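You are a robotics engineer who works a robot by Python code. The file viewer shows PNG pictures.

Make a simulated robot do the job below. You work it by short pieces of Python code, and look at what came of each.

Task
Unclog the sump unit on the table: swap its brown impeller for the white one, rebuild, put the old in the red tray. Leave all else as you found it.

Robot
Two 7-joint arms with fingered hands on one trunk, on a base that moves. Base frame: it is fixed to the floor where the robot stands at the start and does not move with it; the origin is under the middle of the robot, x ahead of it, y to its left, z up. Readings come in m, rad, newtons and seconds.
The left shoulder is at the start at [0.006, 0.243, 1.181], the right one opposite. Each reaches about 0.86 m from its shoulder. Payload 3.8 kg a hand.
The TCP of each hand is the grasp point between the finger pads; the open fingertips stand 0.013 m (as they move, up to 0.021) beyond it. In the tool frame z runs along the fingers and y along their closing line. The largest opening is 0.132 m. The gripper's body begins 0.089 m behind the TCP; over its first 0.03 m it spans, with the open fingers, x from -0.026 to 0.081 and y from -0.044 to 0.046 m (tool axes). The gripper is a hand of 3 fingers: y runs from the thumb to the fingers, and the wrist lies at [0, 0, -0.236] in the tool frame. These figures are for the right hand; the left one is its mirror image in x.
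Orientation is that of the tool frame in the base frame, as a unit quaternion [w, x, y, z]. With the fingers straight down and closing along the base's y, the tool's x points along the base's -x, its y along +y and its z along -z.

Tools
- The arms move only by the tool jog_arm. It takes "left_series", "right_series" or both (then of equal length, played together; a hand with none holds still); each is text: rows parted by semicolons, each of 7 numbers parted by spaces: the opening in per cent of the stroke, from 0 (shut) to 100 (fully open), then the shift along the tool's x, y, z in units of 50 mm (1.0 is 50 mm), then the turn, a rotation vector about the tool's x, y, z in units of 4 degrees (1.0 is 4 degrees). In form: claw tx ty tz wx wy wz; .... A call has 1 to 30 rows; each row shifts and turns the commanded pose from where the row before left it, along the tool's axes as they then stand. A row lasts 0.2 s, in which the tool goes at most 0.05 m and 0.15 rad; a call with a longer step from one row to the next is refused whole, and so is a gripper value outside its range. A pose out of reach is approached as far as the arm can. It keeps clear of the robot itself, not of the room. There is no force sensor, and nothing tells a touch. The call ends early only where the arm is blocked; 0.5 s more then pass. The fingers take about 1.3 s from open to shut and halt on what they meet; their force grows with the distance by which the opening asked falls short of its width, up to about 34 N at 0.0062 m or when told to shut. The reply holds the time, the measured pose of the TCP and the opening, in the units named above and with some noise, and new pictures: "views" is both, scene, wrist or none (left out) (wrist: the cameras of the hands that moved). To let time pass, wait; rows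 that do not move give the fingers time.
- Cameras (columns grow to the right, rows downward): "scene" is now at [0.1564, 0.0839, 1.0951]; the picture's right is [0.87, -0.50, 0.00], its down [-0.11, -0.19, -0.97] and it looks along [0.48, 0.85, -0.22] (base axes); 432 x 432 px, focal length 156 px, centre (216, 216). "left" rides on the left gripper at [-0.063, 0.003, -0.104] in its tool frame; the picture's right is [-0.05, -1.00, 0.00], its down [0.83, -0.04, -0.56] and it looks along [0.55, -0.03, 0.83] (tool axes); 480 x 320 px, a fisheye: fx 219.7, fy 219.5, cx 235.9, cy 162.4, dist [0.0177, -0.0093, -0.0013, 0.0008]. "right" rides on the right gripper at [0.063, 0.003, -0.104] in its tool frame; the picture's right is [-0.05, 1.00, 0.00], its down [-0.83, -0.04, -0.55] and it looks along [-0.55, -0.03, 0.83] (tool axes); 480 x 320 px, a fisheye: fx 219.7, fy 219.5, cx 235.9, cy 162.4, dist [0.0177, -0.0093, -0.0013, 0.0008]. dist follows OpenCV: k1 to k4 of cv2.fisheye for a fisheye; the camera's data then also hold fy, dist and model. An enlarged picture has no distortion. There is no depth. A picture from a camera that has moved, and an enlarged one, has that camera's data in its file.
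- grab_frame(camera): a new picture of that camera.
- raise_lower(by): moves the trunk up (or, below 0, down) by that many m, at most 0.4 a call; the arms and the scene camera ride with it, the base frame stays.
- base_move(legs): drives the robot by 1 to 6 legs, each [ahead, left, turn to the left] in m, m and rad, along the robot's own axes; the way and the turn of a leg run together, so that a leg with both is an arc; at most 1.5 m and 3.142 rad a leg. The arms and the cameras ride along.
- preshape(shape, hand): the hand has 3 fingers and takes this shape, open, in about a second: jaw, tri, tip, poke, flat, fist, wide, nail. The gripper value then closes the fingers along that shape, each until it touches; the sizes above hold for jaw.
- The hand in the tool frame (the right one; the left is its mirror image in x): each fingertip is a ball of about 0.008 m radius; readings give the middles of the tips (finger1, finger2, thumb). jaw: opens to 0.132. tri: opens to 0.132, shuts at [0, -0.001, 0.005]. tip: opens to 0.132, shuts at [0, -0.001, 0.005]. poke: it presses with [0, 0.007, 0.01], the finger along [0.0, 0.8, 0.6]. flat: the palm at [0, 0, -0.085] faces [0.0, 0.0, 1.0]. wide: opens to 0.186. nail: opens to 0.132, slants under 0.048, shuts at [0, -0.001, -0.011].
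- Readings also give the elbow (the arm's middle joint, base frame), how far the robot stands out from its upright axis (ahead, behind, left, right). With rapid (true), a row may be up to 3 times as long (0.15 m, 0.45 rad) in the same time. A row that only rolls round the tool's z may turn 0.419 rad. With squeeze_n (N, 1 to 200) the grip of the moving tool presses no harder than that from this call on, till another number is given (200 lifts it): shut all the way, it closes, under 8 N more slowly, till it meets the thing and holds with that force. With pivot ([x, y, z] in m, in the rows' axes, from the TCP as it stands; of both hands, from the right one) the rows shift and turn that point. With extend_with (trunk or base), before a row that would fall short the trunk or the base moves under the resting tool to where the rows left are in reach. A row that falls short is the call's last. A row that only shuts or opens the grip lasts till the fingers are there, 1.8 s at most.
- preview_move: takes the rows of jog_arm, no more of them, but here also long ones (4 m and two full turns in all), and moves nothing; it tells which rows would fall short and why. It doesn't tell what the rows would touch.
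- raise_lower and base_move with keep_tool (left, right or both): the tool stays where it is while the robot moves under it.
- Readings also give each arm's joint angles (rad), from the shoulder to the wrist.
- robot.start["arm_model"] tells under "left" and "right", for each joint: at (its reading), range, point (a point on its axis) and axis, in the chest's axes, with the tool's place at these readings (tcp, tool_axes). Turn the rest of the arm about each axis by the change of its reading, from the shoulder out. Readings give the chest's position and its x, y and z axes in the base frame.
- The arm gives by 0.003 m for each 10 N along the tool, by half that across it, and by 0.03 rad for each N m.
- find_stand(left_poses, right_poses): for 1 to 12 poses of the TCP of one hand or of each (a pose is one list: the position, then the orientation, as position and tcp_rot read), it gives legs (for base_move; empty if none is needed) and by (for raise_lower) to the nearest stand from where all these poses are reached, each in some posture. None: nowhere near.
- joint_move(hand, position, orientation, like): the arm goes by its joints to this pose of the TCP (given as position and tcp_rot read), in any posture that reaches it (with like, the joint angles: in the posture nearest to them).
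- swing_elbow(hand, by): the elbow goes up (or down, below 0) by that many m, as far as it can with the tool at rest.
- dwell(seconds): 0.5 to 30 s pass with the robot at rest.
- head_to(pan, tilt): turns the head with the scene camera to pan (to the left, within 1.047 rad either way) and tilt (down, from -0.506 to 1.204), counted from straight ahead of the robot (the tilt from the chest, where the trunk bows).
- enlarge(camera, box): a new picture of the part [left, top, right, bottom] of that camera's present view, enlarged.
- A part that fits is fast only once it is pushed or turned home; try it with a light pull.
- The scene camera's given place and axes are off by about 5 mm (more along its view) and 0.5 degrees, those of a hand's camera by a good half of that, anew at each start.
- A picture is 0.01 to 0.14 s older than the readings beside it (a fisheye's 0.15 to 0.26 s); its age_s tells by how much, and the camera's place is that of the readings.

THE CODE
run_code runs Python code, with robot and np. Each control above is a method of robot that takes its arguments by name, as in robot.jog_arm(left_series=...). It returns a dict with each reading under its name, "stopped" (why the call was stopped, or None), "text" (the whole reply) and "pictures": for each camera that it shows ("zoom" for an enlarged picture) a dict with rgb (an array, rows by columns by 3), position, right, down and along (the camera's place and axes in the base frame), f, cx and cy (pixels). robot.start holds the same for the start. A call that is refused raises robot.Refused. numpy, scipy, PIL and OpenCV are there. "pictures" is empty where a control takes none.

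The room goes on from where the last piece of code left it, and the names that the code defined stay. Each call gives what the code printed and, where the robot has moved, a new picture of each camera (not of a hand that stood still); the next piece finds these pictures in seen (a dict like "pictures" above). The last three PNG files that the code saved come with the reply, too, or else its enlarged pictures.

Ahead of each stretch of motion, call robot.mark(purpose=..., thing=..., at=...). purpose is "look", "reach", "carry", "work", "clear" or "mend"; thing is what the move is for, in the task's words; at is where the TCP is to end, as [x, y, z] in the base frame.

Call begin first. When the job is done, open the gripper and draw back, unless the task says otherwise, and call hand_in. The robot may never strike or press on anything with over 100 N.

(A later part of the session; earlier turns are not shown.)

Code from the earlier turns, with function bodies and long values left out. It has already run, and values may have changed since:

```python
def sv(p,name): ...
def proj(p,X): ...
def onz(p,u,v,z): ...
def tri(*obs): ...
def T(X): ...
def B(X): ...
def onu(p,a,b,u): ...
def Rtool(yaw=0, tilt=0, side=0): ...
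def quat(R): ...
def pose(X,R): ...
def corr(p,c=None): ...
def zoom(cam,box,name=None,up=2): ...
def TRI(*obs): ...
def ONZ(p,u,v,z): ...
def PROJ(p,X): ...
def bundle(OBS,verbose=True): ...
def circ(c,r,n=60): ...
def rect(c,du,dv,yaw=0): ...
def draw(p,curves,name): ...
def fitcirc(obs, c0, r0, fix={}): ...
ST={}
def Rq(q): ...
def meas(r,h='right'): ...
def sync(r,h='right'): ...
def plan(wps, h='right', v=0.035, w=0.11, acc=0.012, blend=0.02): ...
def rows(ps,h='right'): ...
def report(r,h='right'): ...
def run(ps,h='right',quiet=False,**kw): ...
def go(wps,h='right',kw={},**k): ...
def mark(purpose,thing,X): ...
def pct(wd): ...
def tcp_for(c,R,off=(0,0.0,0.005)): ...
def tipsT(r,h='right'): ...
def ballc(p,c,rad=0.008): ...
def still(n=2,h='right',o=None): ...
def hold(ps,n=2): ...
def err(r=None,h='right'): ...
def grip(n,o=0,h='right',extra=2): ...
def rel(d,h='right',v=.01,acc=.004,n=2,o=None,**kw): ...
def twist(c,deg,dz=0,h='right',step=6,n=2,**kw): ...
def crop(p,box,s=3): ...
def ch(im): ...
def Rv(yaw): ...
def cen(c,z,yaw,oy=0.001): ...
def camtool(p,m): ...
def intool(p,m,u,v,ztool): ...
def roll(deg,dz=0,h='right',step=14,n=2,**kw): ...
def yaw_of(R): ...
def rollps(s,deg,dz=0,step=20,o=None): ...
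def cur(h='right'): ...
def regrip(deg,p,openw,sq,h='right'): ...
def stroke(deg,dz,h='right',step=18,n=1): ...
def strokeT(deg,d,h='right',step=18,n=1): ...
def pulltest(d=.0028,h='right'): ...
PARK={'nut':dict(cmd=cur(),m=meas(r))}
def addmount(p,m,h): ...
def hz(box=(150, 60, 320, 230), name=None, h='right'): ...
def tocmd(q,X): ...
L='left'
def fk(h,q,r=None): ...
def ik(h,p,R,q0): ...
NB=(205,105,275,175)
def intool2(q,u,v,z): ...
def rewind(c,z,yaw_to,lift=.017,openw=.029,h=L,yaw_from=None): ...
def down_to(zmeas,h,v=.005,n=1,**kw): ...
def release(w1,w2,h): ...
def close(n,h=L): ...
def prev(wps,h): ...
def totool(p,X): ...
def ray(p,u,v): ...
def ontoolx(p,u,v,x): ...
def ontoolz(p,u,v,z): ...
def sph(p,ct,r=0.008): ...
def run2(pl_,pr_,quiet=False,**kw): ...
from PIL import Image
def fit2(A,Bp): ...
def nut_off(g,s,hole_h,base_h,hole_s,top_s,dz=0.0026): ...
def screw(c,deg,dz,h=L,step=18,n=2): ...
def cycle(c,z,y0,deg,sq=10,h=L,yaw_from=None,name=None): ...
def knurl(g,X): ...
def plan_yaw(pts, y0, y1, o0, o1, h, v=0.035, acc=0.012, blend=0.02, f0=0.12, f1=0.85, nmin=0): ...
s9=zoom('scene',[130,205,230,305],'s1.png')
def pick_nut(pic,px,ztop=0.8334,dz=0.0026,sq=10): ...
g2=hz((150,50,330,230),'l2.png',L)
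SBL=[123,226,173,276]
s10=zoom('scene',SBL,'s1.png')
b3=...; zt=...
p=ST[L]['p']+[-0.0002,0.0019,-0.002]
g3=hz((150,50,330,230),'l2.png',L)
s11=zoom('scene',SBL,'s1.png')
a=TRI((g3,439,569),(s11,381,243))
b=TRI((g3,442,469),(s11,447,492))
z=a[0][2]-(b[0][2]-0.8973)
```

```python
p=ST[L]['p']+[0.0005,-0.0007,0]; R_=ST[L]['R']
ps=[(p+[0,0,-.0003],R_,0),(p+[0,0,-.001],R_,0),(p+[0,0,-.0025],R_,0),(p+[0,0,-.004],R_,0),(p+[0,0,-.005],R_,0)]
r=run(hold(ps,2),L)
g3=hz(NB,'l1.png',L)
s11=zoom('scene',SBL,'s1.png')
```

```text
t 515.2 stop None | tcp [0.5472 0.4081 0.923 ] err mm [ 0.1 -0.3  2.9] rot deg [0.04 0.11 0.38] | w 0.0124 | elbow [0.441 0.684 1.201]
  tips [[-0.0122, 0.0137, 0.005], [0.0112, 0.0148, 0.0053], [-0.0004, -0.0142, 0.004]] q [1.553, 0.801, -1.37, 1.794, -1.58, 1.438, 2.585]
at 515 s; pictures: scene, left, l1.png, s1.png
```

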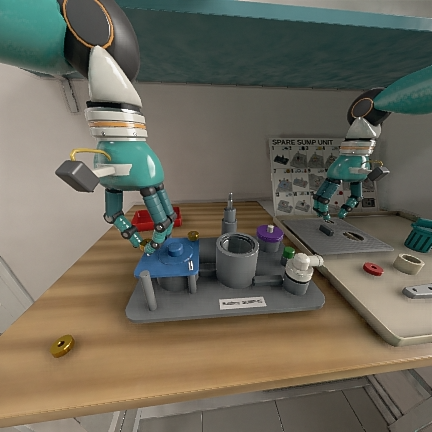

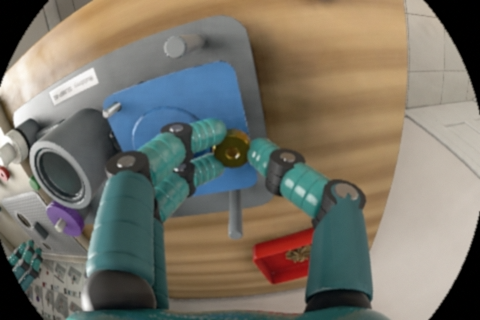

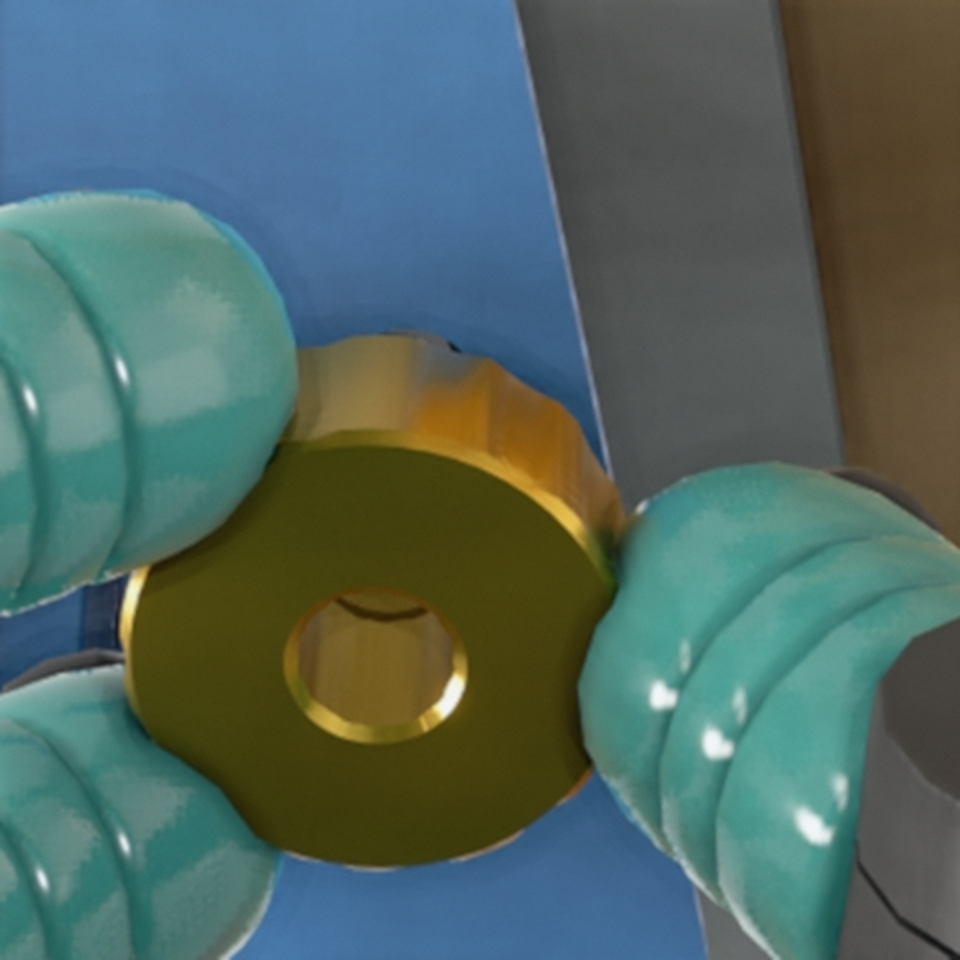

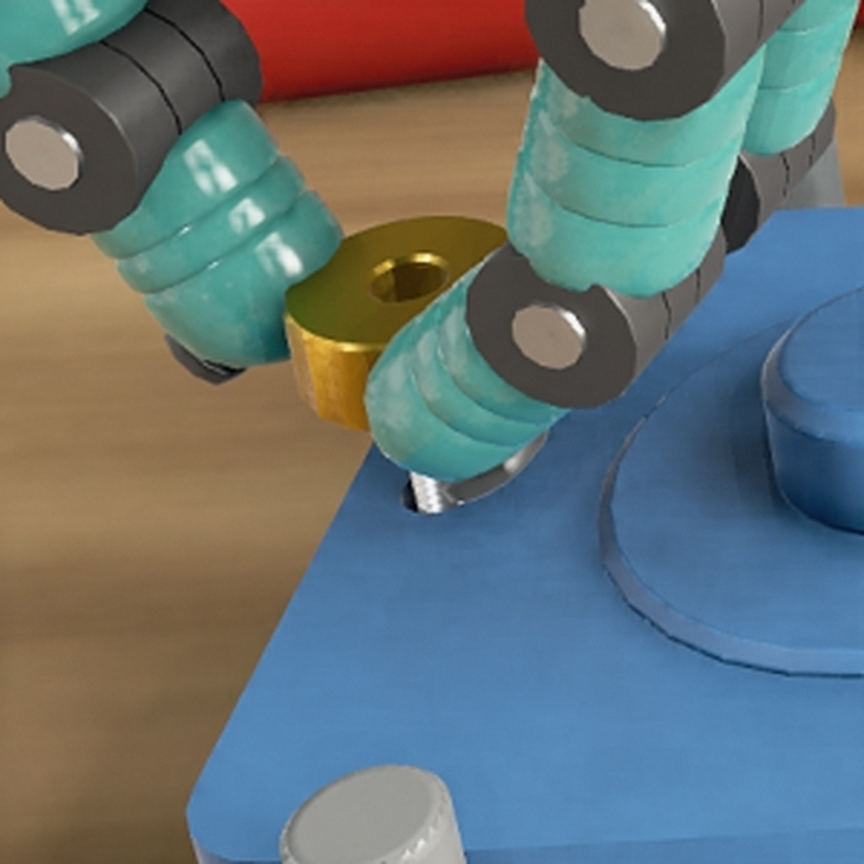

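```python
p=ST[L]['p'].copy(); p[2]=0.9115
r=run(hold(plan([(p,None,None)],L,v=.003,acc=.002),2),L)
g4=hz(NB,'l1.png',L)
cL=np.array([0.5459,0.4058])
mark('work','brass nut',[cL[0],cL[1],0.9135])
r=screw(cL,-289,-0.0008)
g5=hz(NB,'l2.png',L)
```

```text
t 516.5 stop None | tcp [0.546  0.4078 0.9153] err mm [-1.1 -0.6  3.8] rot deg [-0.11  0.04  0.38] | w 0.0123 | elbow [0.441 0.686 1.194]
  tips [[-0.0122, 0.0137, 0.005], [0.0112, 0.0148, 0.0053], [-0.0004, -0.0142, 0.004]] q [1.539, 0.798, -1.377, 1.792, -1.595, 1.426, 2.585]
t 520.8 stop None | tcp [0.545  0.4062 0.9147] err mm [ 1.2 -1.6  4. ] rot deg [0.19 0.17 0.34] | w 0.0127 | elbow [0.443 0.684 1.199]
  tips [[-0.0122, 0.0137, 0.005], [0.0112, 0.0148, 0.0053], [-0.0004, -0.0142, 0.004]] q [1.548, 0.794, -1.398, 1.794, -1.588, 1.415, -2.452]
at 521 s; pictures: scene, left, l1.png, l2.png
```

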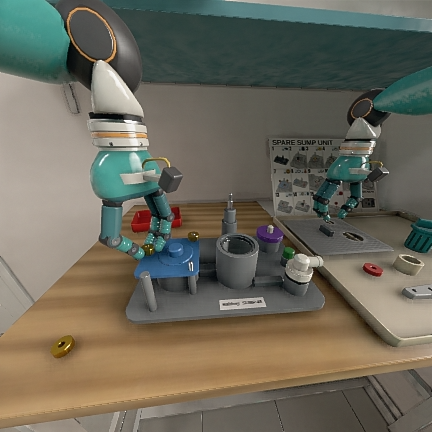

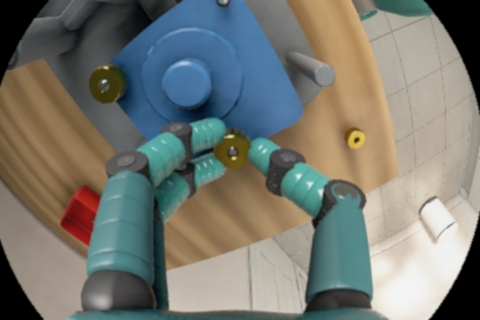

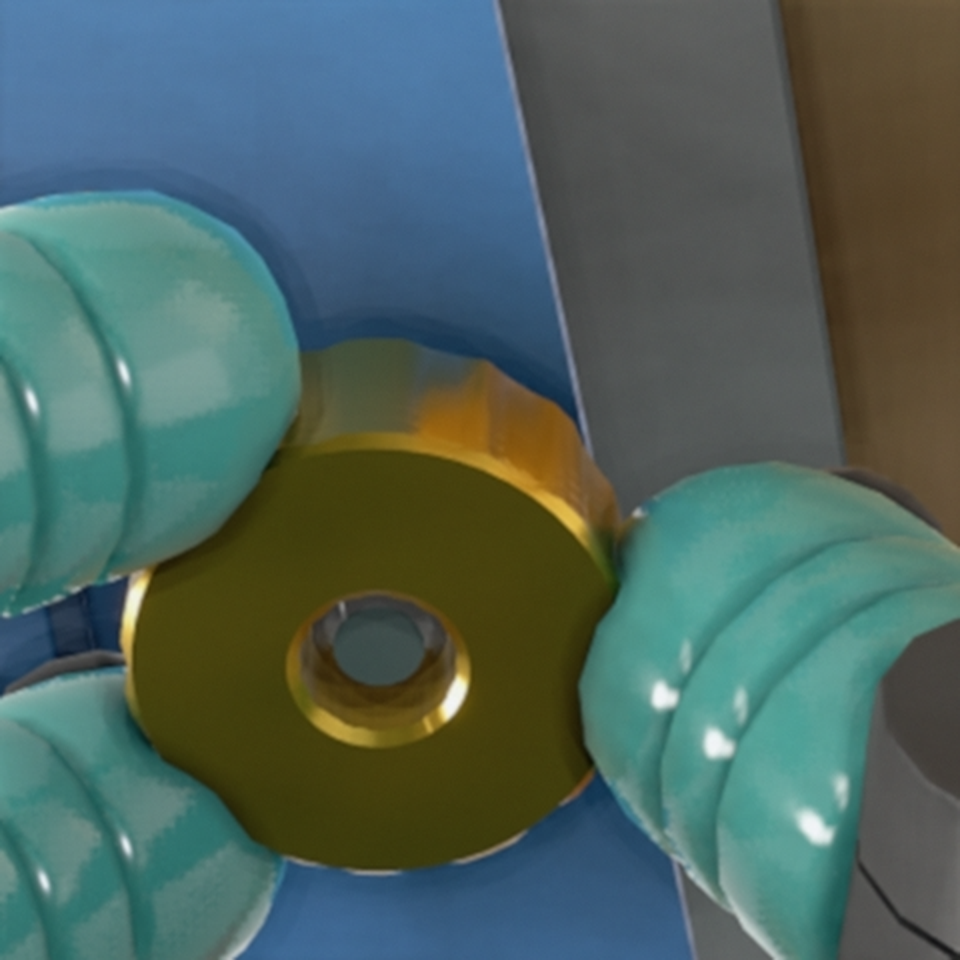

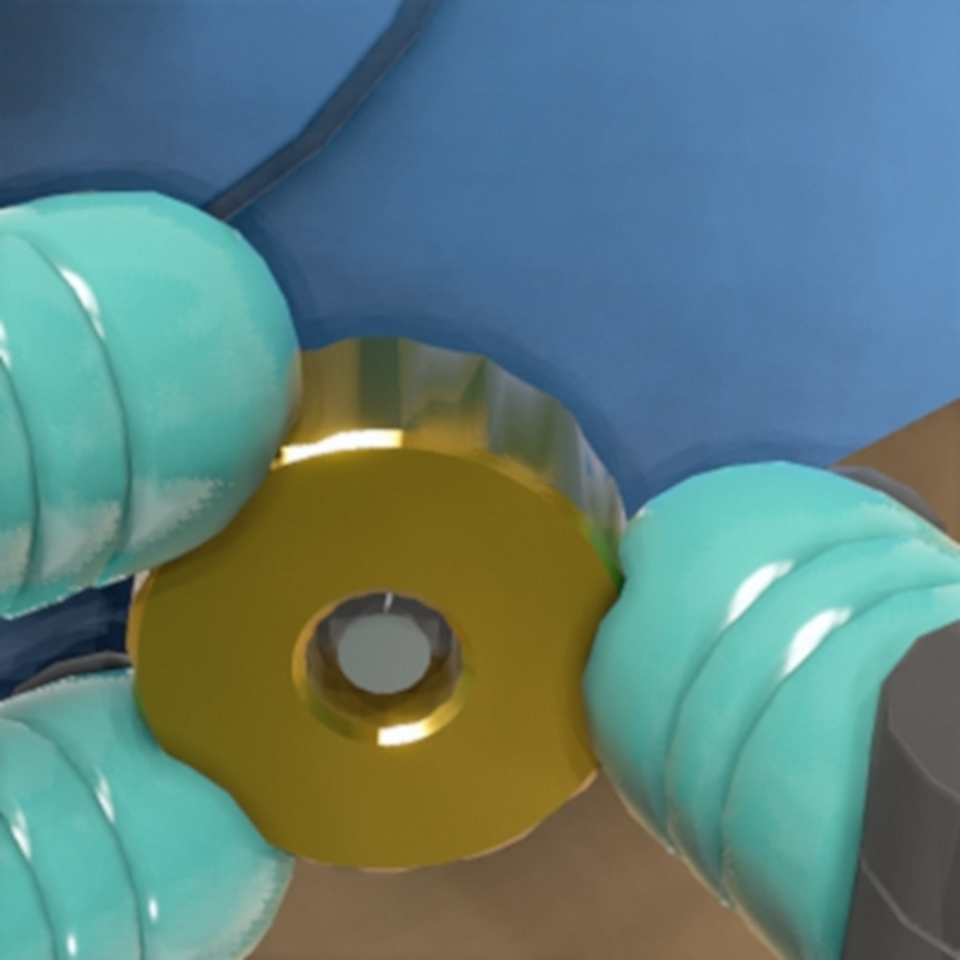

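```python
cL=np.array([0.546,0.4057])
g6=cycle(cL,0.9118,124,-250)
g7=cycle(cL,0.9111,124,-250,name='l1.png')
g8=cycle(cL,0.9104,124,-250,name='l2.png')
```

```text
w 0.014 0.0111 err0 [-1.3 -0.2  2.8]
t 531.1 stop None | tcp [0.5474 0.4056 0.916 ] err mm [ 1.4 -0.1  4.9] rot deg [ 0.03 -0.11 -0.07] | w 0.0111 | elbow [0.445 0.683 1.207]
  tips [[-0.0124, 0.0108, 0.006], [0.0114, 0.0113, 0.0051], [-0.0002, -0.0182, 0.0039]] q [1.581, 0.796, -1.431, 1.792, -1.573, 1.388, -2.454]
w 0.0138 0.0133 err0 [ 0.1 -1.3  5. ]
t 541.7 stop None | tcp [0.5476 0.405  0.9157] err mm [ 1.6 -0.7  5.3] rot deg [-0.08 -0.14  0.67] | w 0.0133 | elbow [0.446 0.68  1.213]
  tips [[-0.0119, 0.011, 0.0054], [0.0113, 0.0109, 0.0046], [-0.0004, -0.0177, 0.0036]] q [1.607, 0.799, -1.466, 1.792, -1.555, 1.36, -2.443]
w 0.0143 0.0132 err0 [ 0.1 -0.2  5.3]
t 552.0 stop None | tcp [0.5468 0.4048 0.9157] err mm [ 0.8 -0.9  6. ] rot deg [ 0.06 -0.22  0.42] | w 0.0132 | elbow [0.445 0.678 1.216]
  tips [[-0.0124, 0.012, 0.0051], [0.012, 0.0105, 0.0052], [-0.0004, -0.0176, 0.0037]] q [1.627, 0.799, -1.494, 1.794, -1.545, 1.342, -2.445]
at 552 s; pictures: scene, l1.png, l2.png
```

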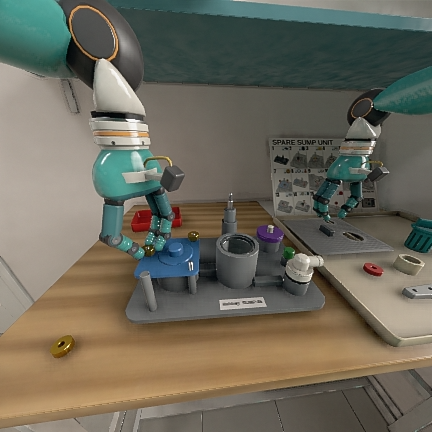

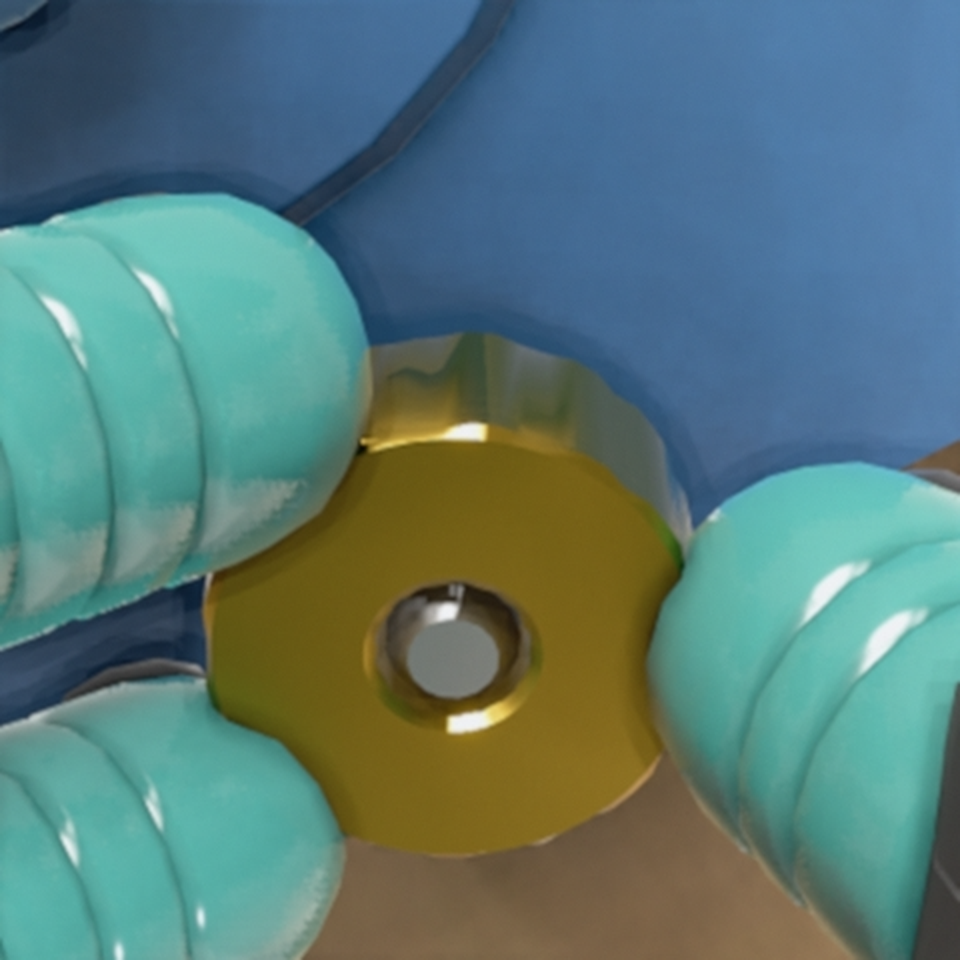

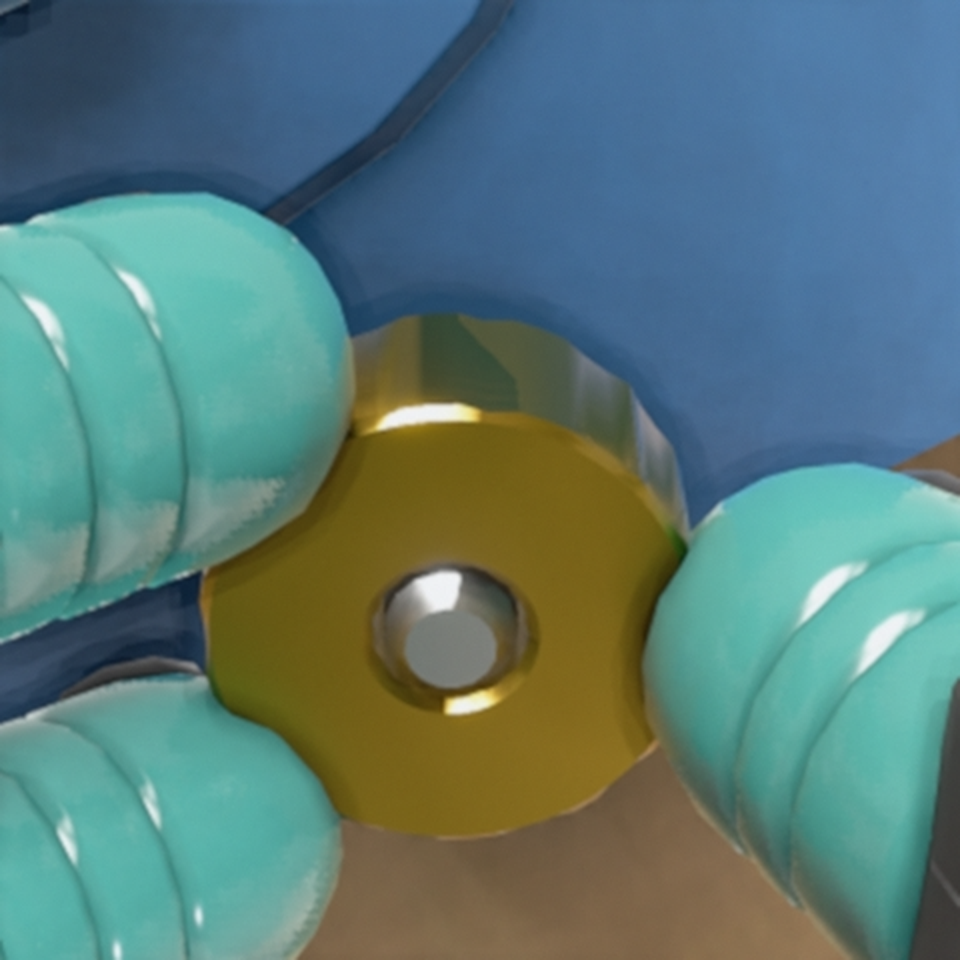

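```python
r=rewind(cL,0.9085,124,lift=.019,openw=.028); report(r,L)
r=close(18,L); report(r,L)
r=strokeT(-100,[0,0,-.0003],L,step=15,n=1); report(r,L)
g8=hz(NB,'l1.png',L)
r=strokeT(-42,[0,0,-.0004],L,step=7,n=2); report(r,L)
g9=hz(NB,'l2.png',L)
```

```text
t 557.4 stop None | tcp [0.5464 0.406  0.9147] err mm [0.4 0.3 6.2] rot deg [ 0.01 -0.16  0.49] | w 0.028 | elbow [0.445 0.67  1.243]
  tips [[-0.0115, 0.022, 0.0058], [0.0122, 0.0219, 0.0051], [0.0006, -0.024, 0.0039]] q [1.719, 0.801, -1.616, 1.792, -1.478, 1.248, 1.913]
t 559.1 stop None | tcp [0.5463 0.4056 0.9146] err mm [ 0.3 -0.1  6.1] rot deg [-0.07 -0.09  0.38] | w 0.0121 | elbow [0.445 0.67  1.243]
  tips [[-0.0126, 0.0121, 0.0054], [0.0115, 0.0109, 0.005], [0.0002, -0.0176, 0.0041]] q [1.719, 0.799, -1.616, 1.792, -1.478, 1.248, 1.911]
t 561.3 stop None | tcp [0.5442 0.4066 0.914 ] err mm [-1.8  0.9  5.8] rot deg [ 0.23 -0.12  0.37] | w 0.0121 | elbow [0.447 0.674 1.231]
  tips [[-0.0126, 0.0121, 0.0054], [0.0115, 0.0109, 0.005], [-0.0001, -0.0171, 0.0025]] q [1.686, 0.798, -1.578, 1.792, -1.501, 1.279, 0.168]
t 563.3 stop None | tcp [0.5446 0.4056 0.9139] err mm [-1.4 -0.1  6.1] rot deg [0.23 0.28 0.35] | w 0.0114 | elbow [0.44  0.676 1.231]
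  tips [[-0.0116, 0.0126, 0.0066], [0.0122, 0.0083, 0.0038], [0.0002, -0.0167, 0.0035]] q [1.662, 0.799, -1.548, 1.792, -1.511, 1.304, -0.565]
at 563 s; pictures: scene, left, l1.png, l2.png
```

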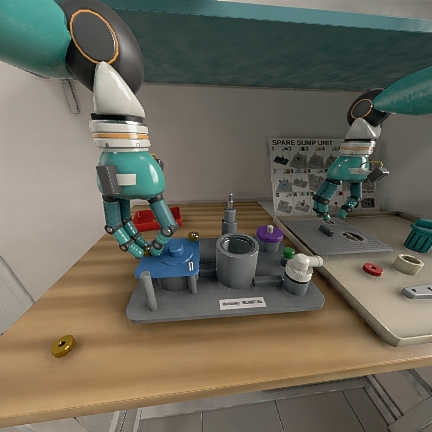

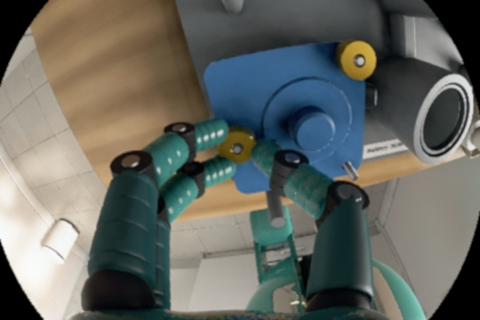

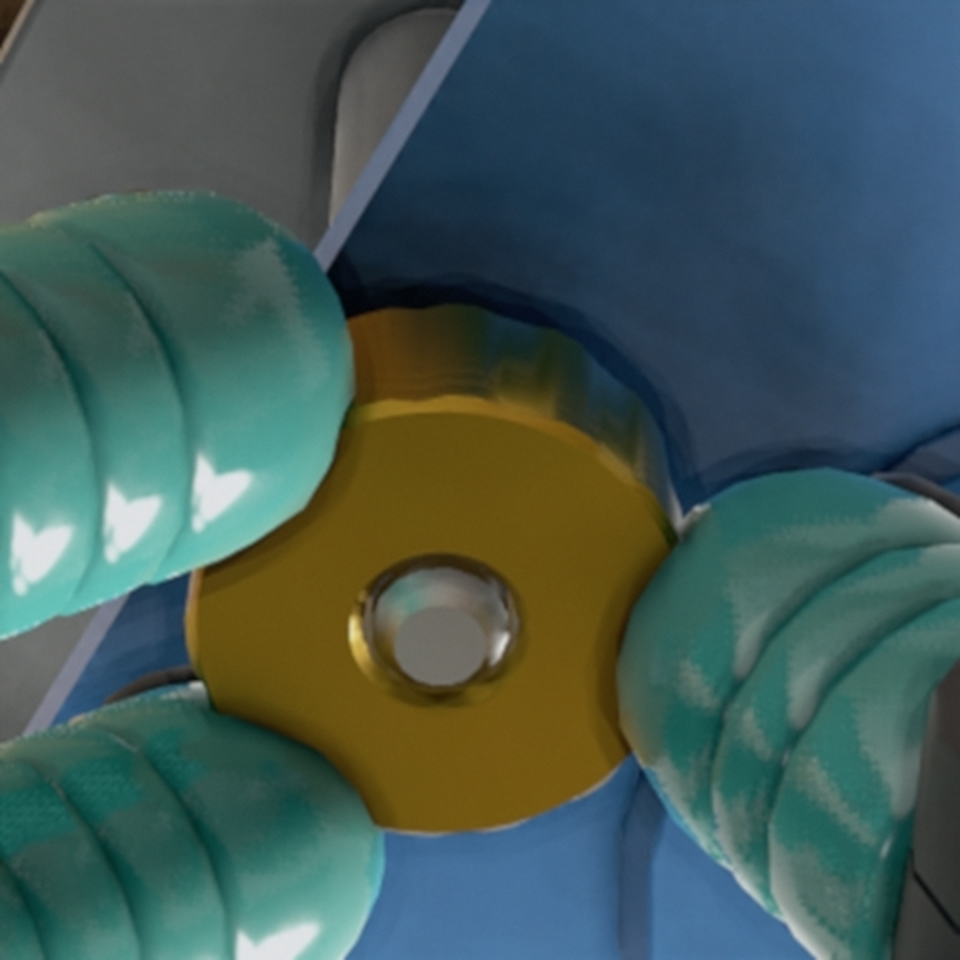

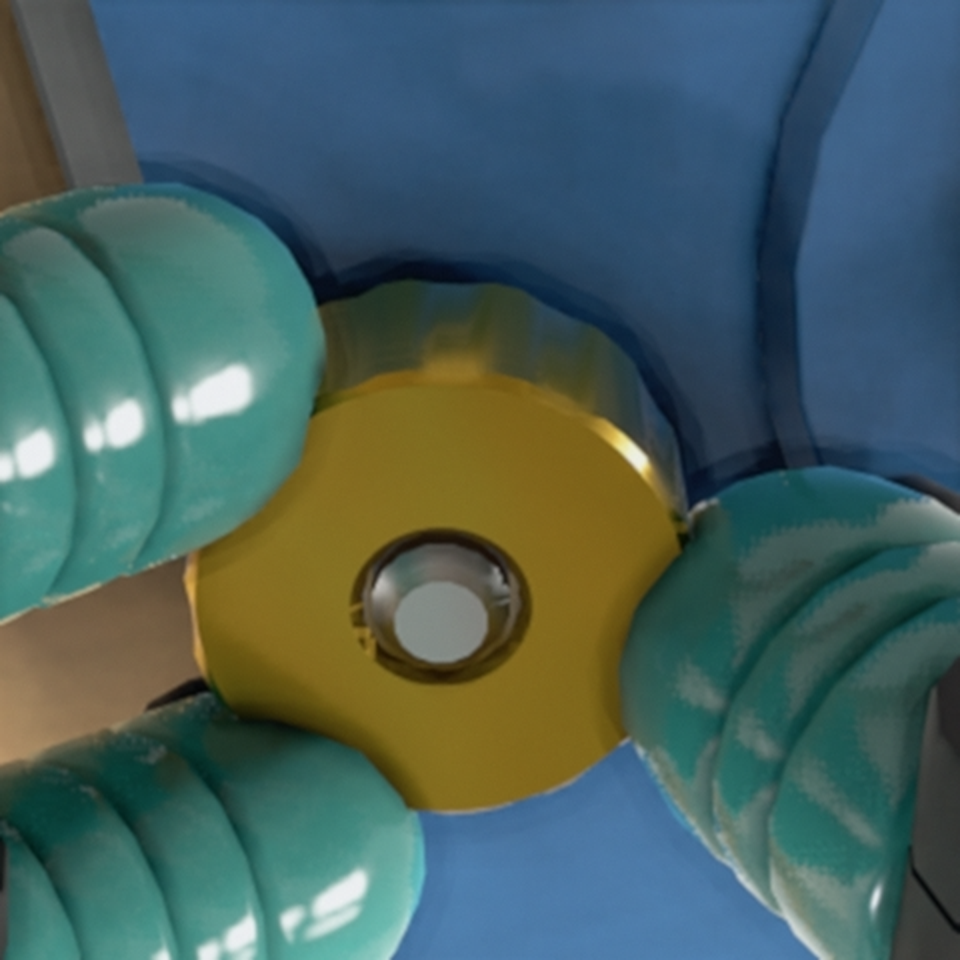

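```python
r=strokeT(-12,[0,0,-.0004],L,step=4,n=2); report(r,L)
g10=hz(NB,'l1.png',L)
Image.fromarray(np.vstack([g9['rgb'][240:520,300:760],g10['rgb'][240:520,300:760]])).resize((920,1120),Image.BICUBIC).save('cmp.png')
```

```text
t 564.8 stop None | tcp [0.5442 0.4083 0.9127] err mm [-1.8  2.6  5.3] rot deg [ 0.26 -0.    0.66] | w 0.0113 | elbow [0.444 0.675 1.232]
  tips [[-0.0116, 0.0126, 0.0066], [0.0116, 0.0055, 0.0039], [0.0002, -0.0167, 0.0035]] q [1.677, 0.805, -1.564, 1.799, -1.506, 1.293, -0.766]
at 565 s; pictures: scene, left, l1.png, cmp.png
```

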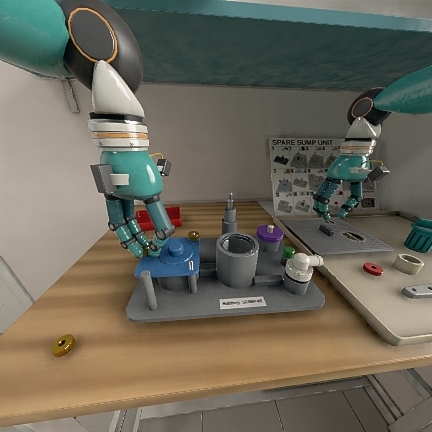

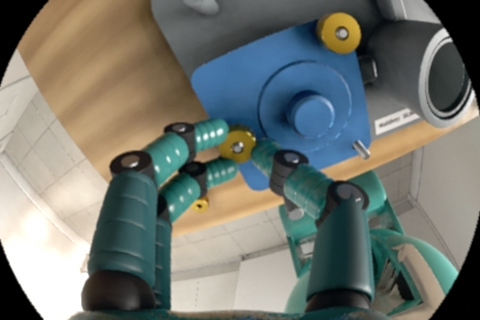

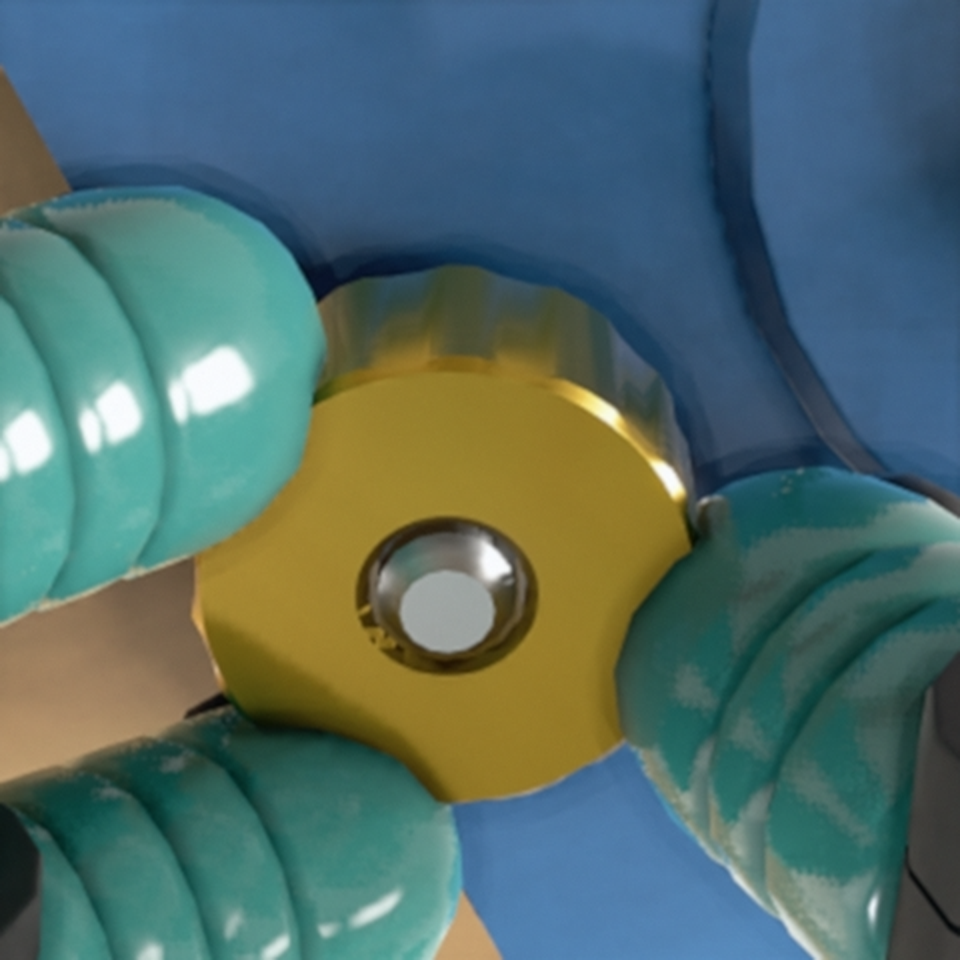

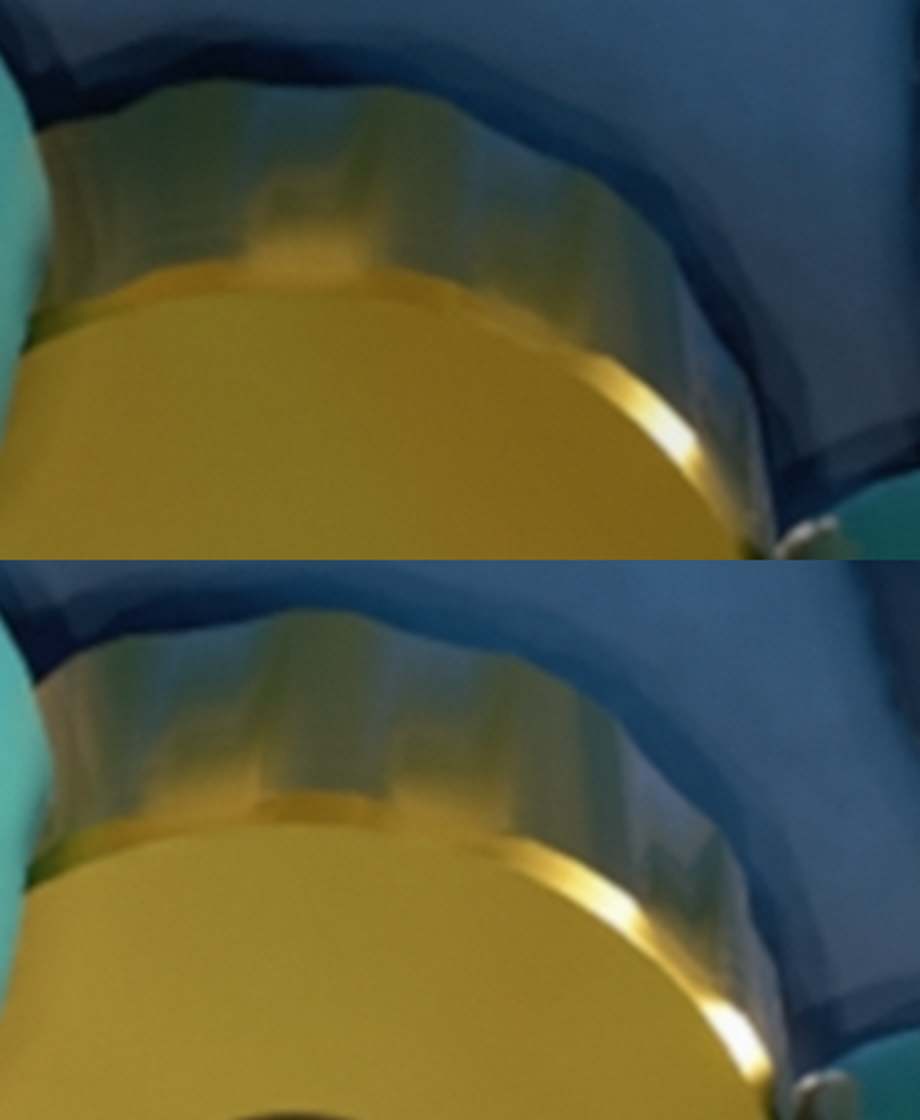

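```python
y0=yaw_of(ST[L]['R']); print(y0)
pN=PARK['N']['cmd'][0]
mark('reach','brass nut',[pN[0],pN[1],0.836])
s=cur(L); run([(s[0]+[0,0,.001],s[1],pct(.022))],L,quiet=True)
ps=plan_yaw([np.r_[s[0][:2],0.937],(0.475,0.485,0.937),(pN[0],pN[1],0.895),(pN[0],pN[1],0.852)],y0,160,pct(.023),pct(.033),L,f0=0.2,f1=0.85)
print(len(ps))
r=run(hold(ps,2),L,rapid=True)
n1=hz((150,50,330,230),'l1.png',L)
SBN=[165,240,215,290]
s9=zoom('scene',SBN,'s1.png')
```

```text
-30.000000000000036
15
t 569.1 stop None | tcp [0.455  0.4995 0.8571] err mm [-0.  -0.5  5.1] rot deg [-0.06  0.15  0.63] | w 0.0302 | elbow [0.394 0.762 1.224]
  tips [[-0.0121, 0.0241, 0.0062], [0.0124, 0.0234, 0.0067], [0.0002, -0.025, 0.004]] q [1.567, 1.093, -1.717, 2.204, -1.745, 1.138, 2.686]
at 569 s; pictures: scene, left, l1.png, s1.png
```

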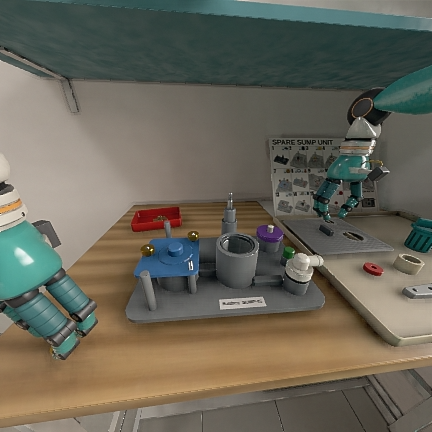

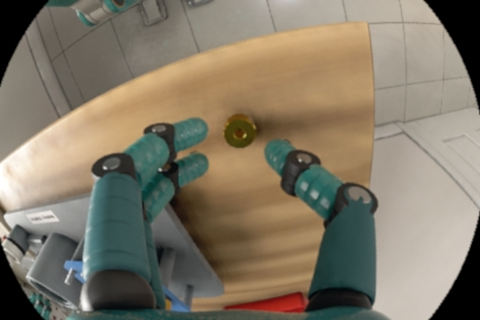

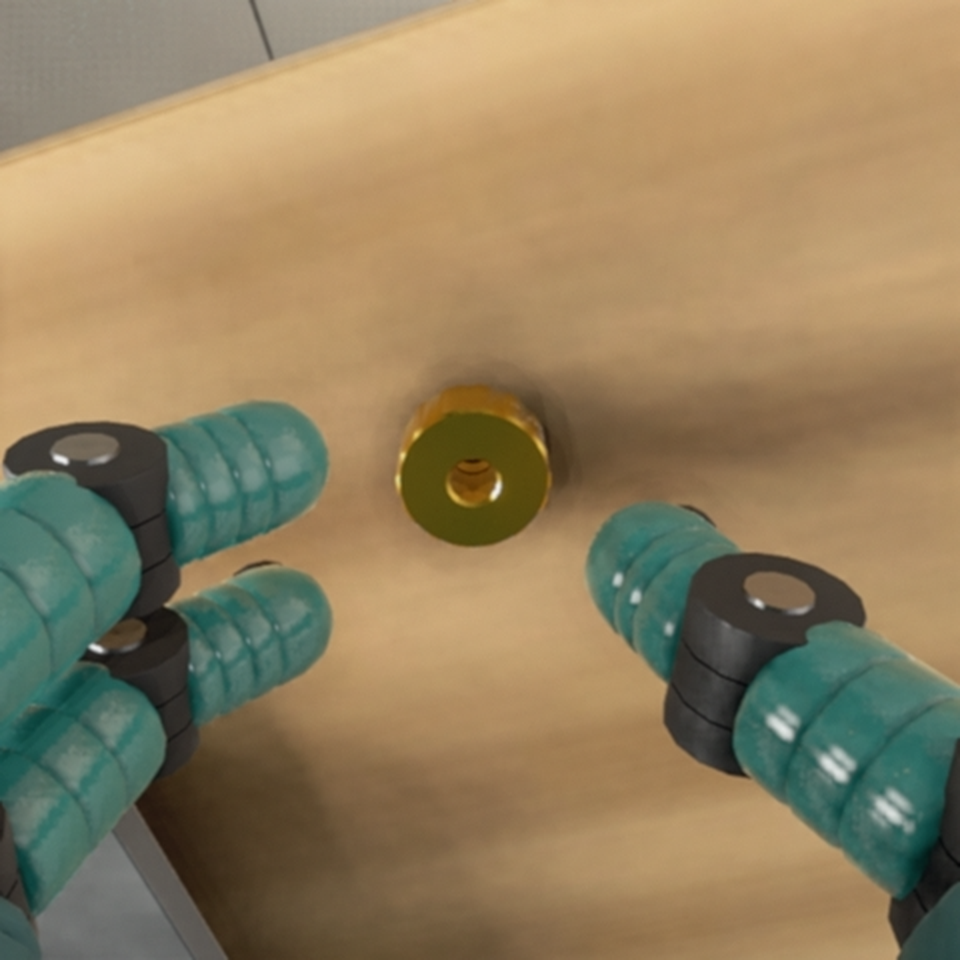

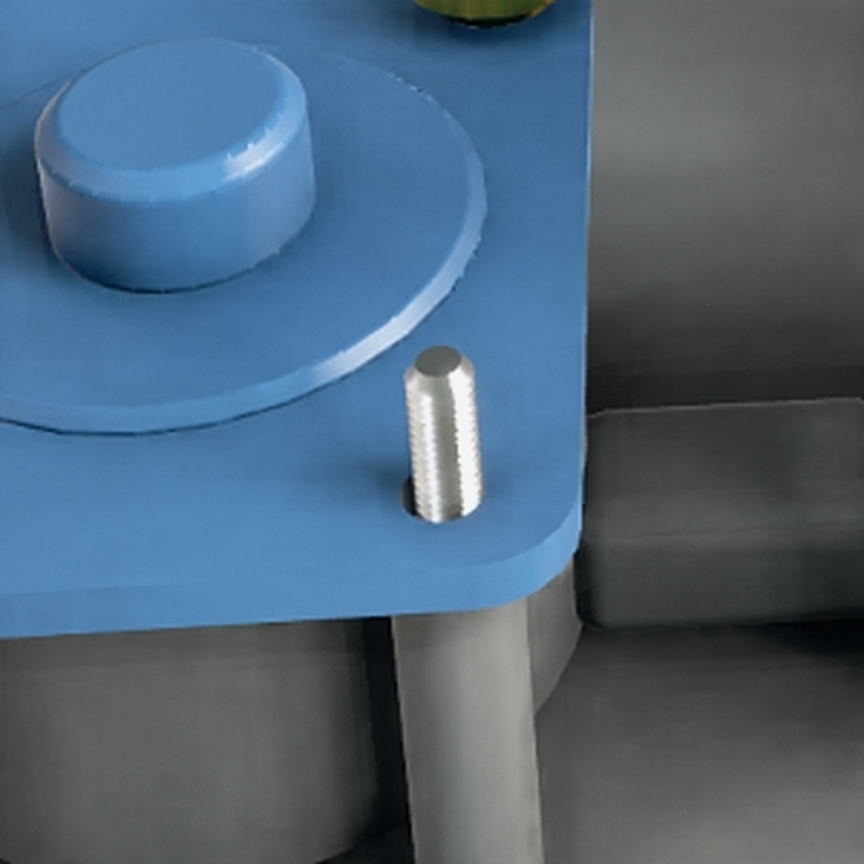

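```python
r=pick_nut(n1,(474,482),dz=0.002)
g1=hz(NB,'l1.png',L)
tN=np.array([0.5060,0.3346])
mark('carry','brass nut',[tN[0],tN[1],0.916])
s=cur(L); ez=0.005
wps=[(np.r_[s[0][:2],0.94-ez],None,None),((tN[0]-.008,tN[1]+.025,0.945-ez),Rv(163),None),((tN[0],tN[1],0.942-ez),None,None),((tN[0],tN[1],0.931-ez),None,None)]
r=run(hold(plan(wps,L,v=.04,acc=.012,blend=.025),3),L)
g2=hz((150,50,330,230),'l2.png',L)
s10=zoom('scene',SBN,'s1.png')
```

```text
nut [0.4544 0.5017 0.8334] in tool [-0.0012 -0.0019  0.0237]
t 572.5 stop None | tcp [0.4537 0.5012 0.8368] err mm [-0.8 -1.5  6.5] rot deg [-0.06  0.15  0.51] | w 0.013 | elbow [0.396 0.761 1.208]
  tips [[-0.0121, 0.0154, 0.0053], [0.0122, 0.014, 0.005], [0.0004, -0.0154, 0.0039]] q [1.522, 1.072, -1.735, 2.182, -1.801, 1.115, 2.691]
t 575.5 stop None | tcp [0.5056 0.3325 0.9316] err mm [-0.4 -2.1  5.6] rot deg [-0.15 -0.07  0.38] | w 0.0133 | elbow [0.458 0.619 1.249]
  tips [[-0.0121, 0.0154, 0.0053], [0.0122, 0.014, 0.005], [0.0004, -0.0154, 0.0039]] q [1.785, 0.642, -1.573, 1.82, -1.459, 1.278, 2.789]
at 576 s; pictures: scene, left, l1.png, l2.png, s1.png
```

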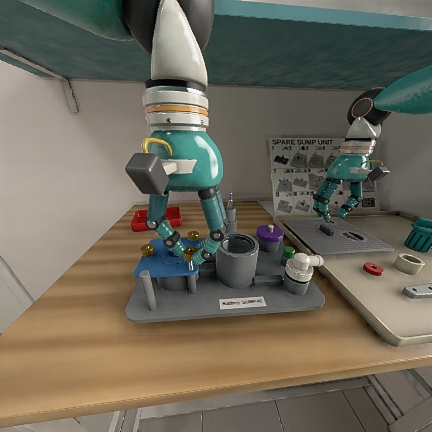

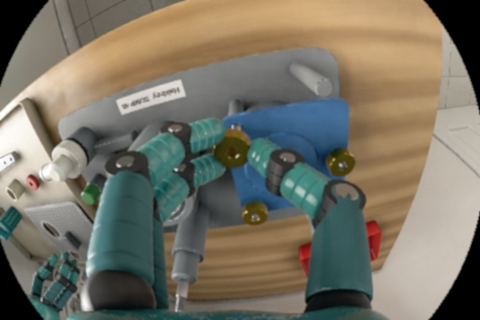

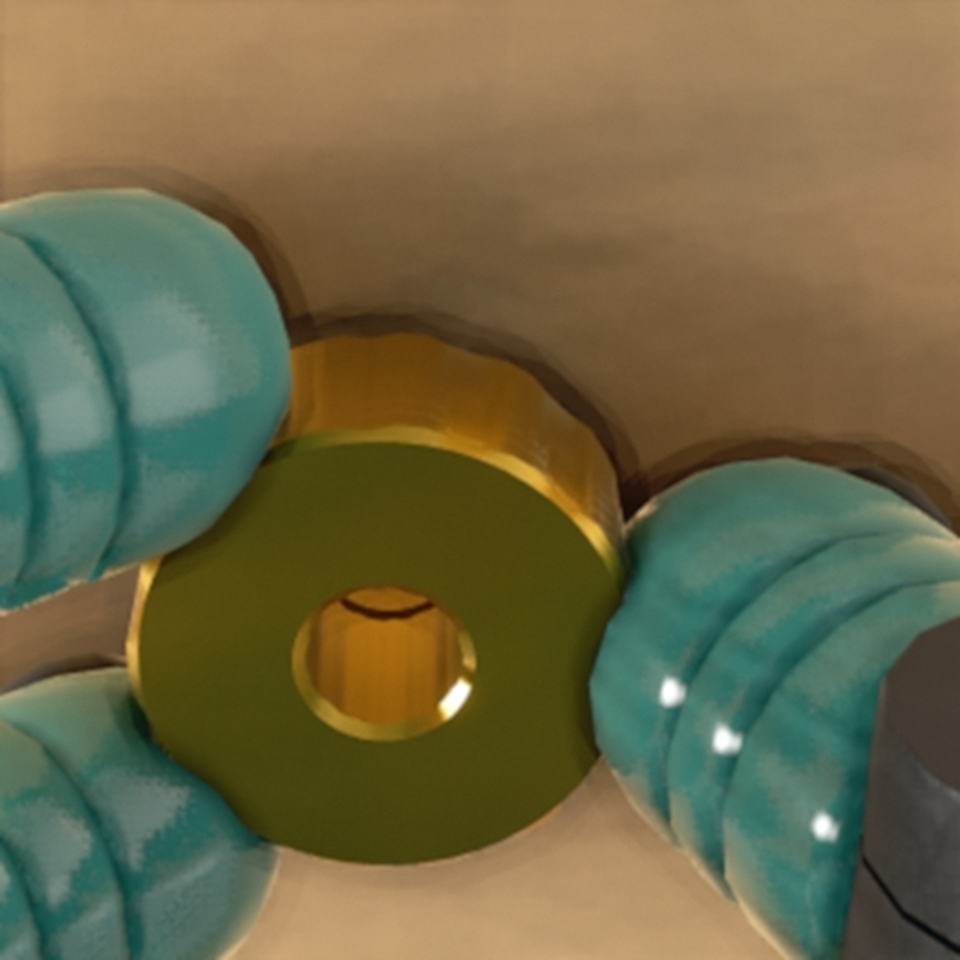

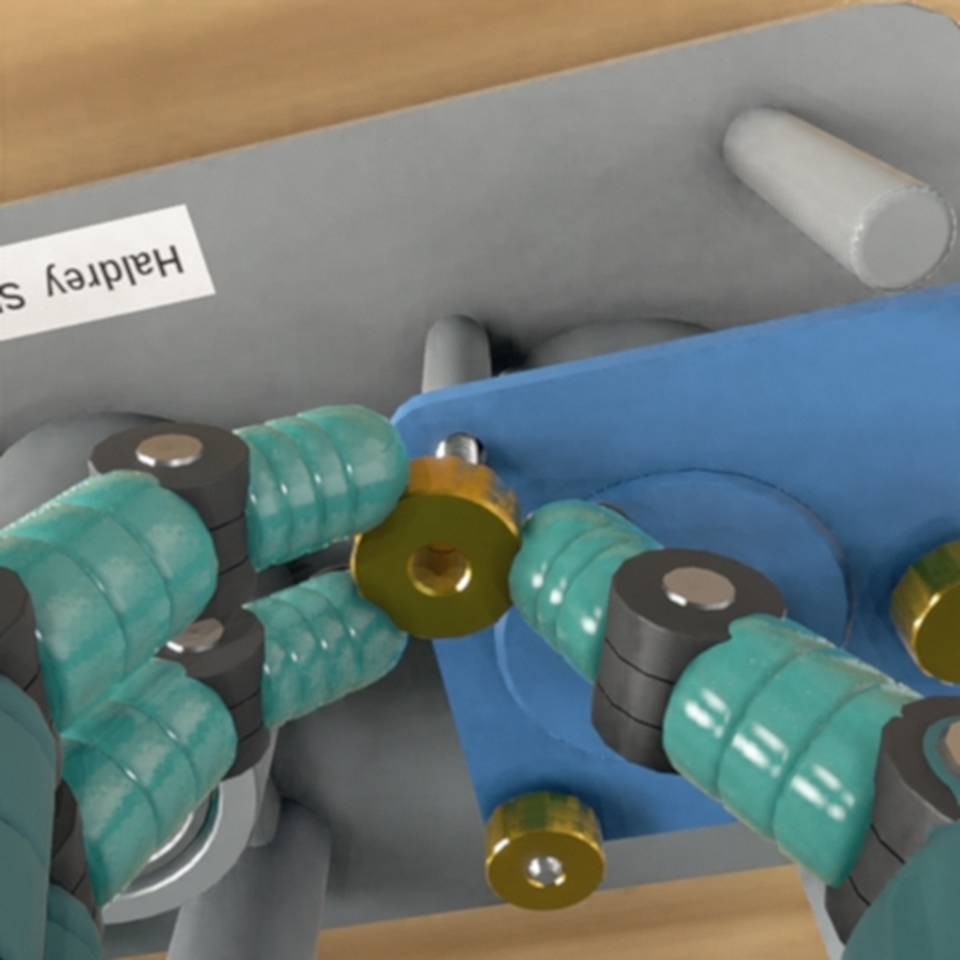

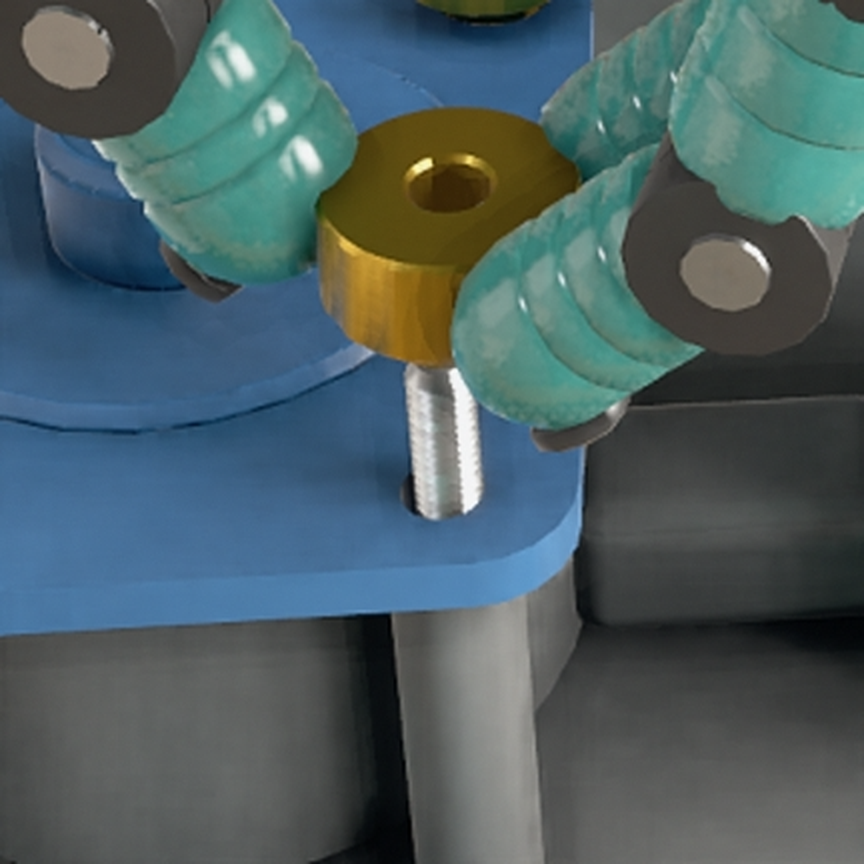

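```python
a=TRI((g2,440,569),(s10,449,183)); b=TRI((g2,459,453),(s10,447,497)); d=(b[0]-a[0]); print(a,b,d*1000)
p=ST[L]['p']+[d[0]*0.8,0.0016,-0.0015]
r=run(hold(plan([(p,None,None)],L,v=.003,acc=.002),3),L)
g3=hz((150,50,330,230),'l2.png',L)
s11=zoom('scene',SBN,'s1.png')
```

```text
(array([0.5048, 0.3304, 0.9303]), [0.0003, 0.0003]) (array([0.5053, 0.3326, 0.8958]), [0.0004, 0.0004]) [  0.5819   2.2608 -34.5   ]
t 576.6 stop None | tcp [0.507  0.335  0.9304] err mm [ 0.5 -1.2  5.9] rot deg [-0.15 -0.07  0.38] | w 0.0133 | elbow [0.458 0.614 1.248]
  tips [[-0.0121, 0.0154, 0.0053], [0.0122, 0.014, 0.005], [0.0004, -0.0154, 0.0039]] q [1.782, 0.648, -1.574, 1.82, -1.463, 1.278, 2.784]
at 577 s; pictures: scene, l2.png, s1.png
```

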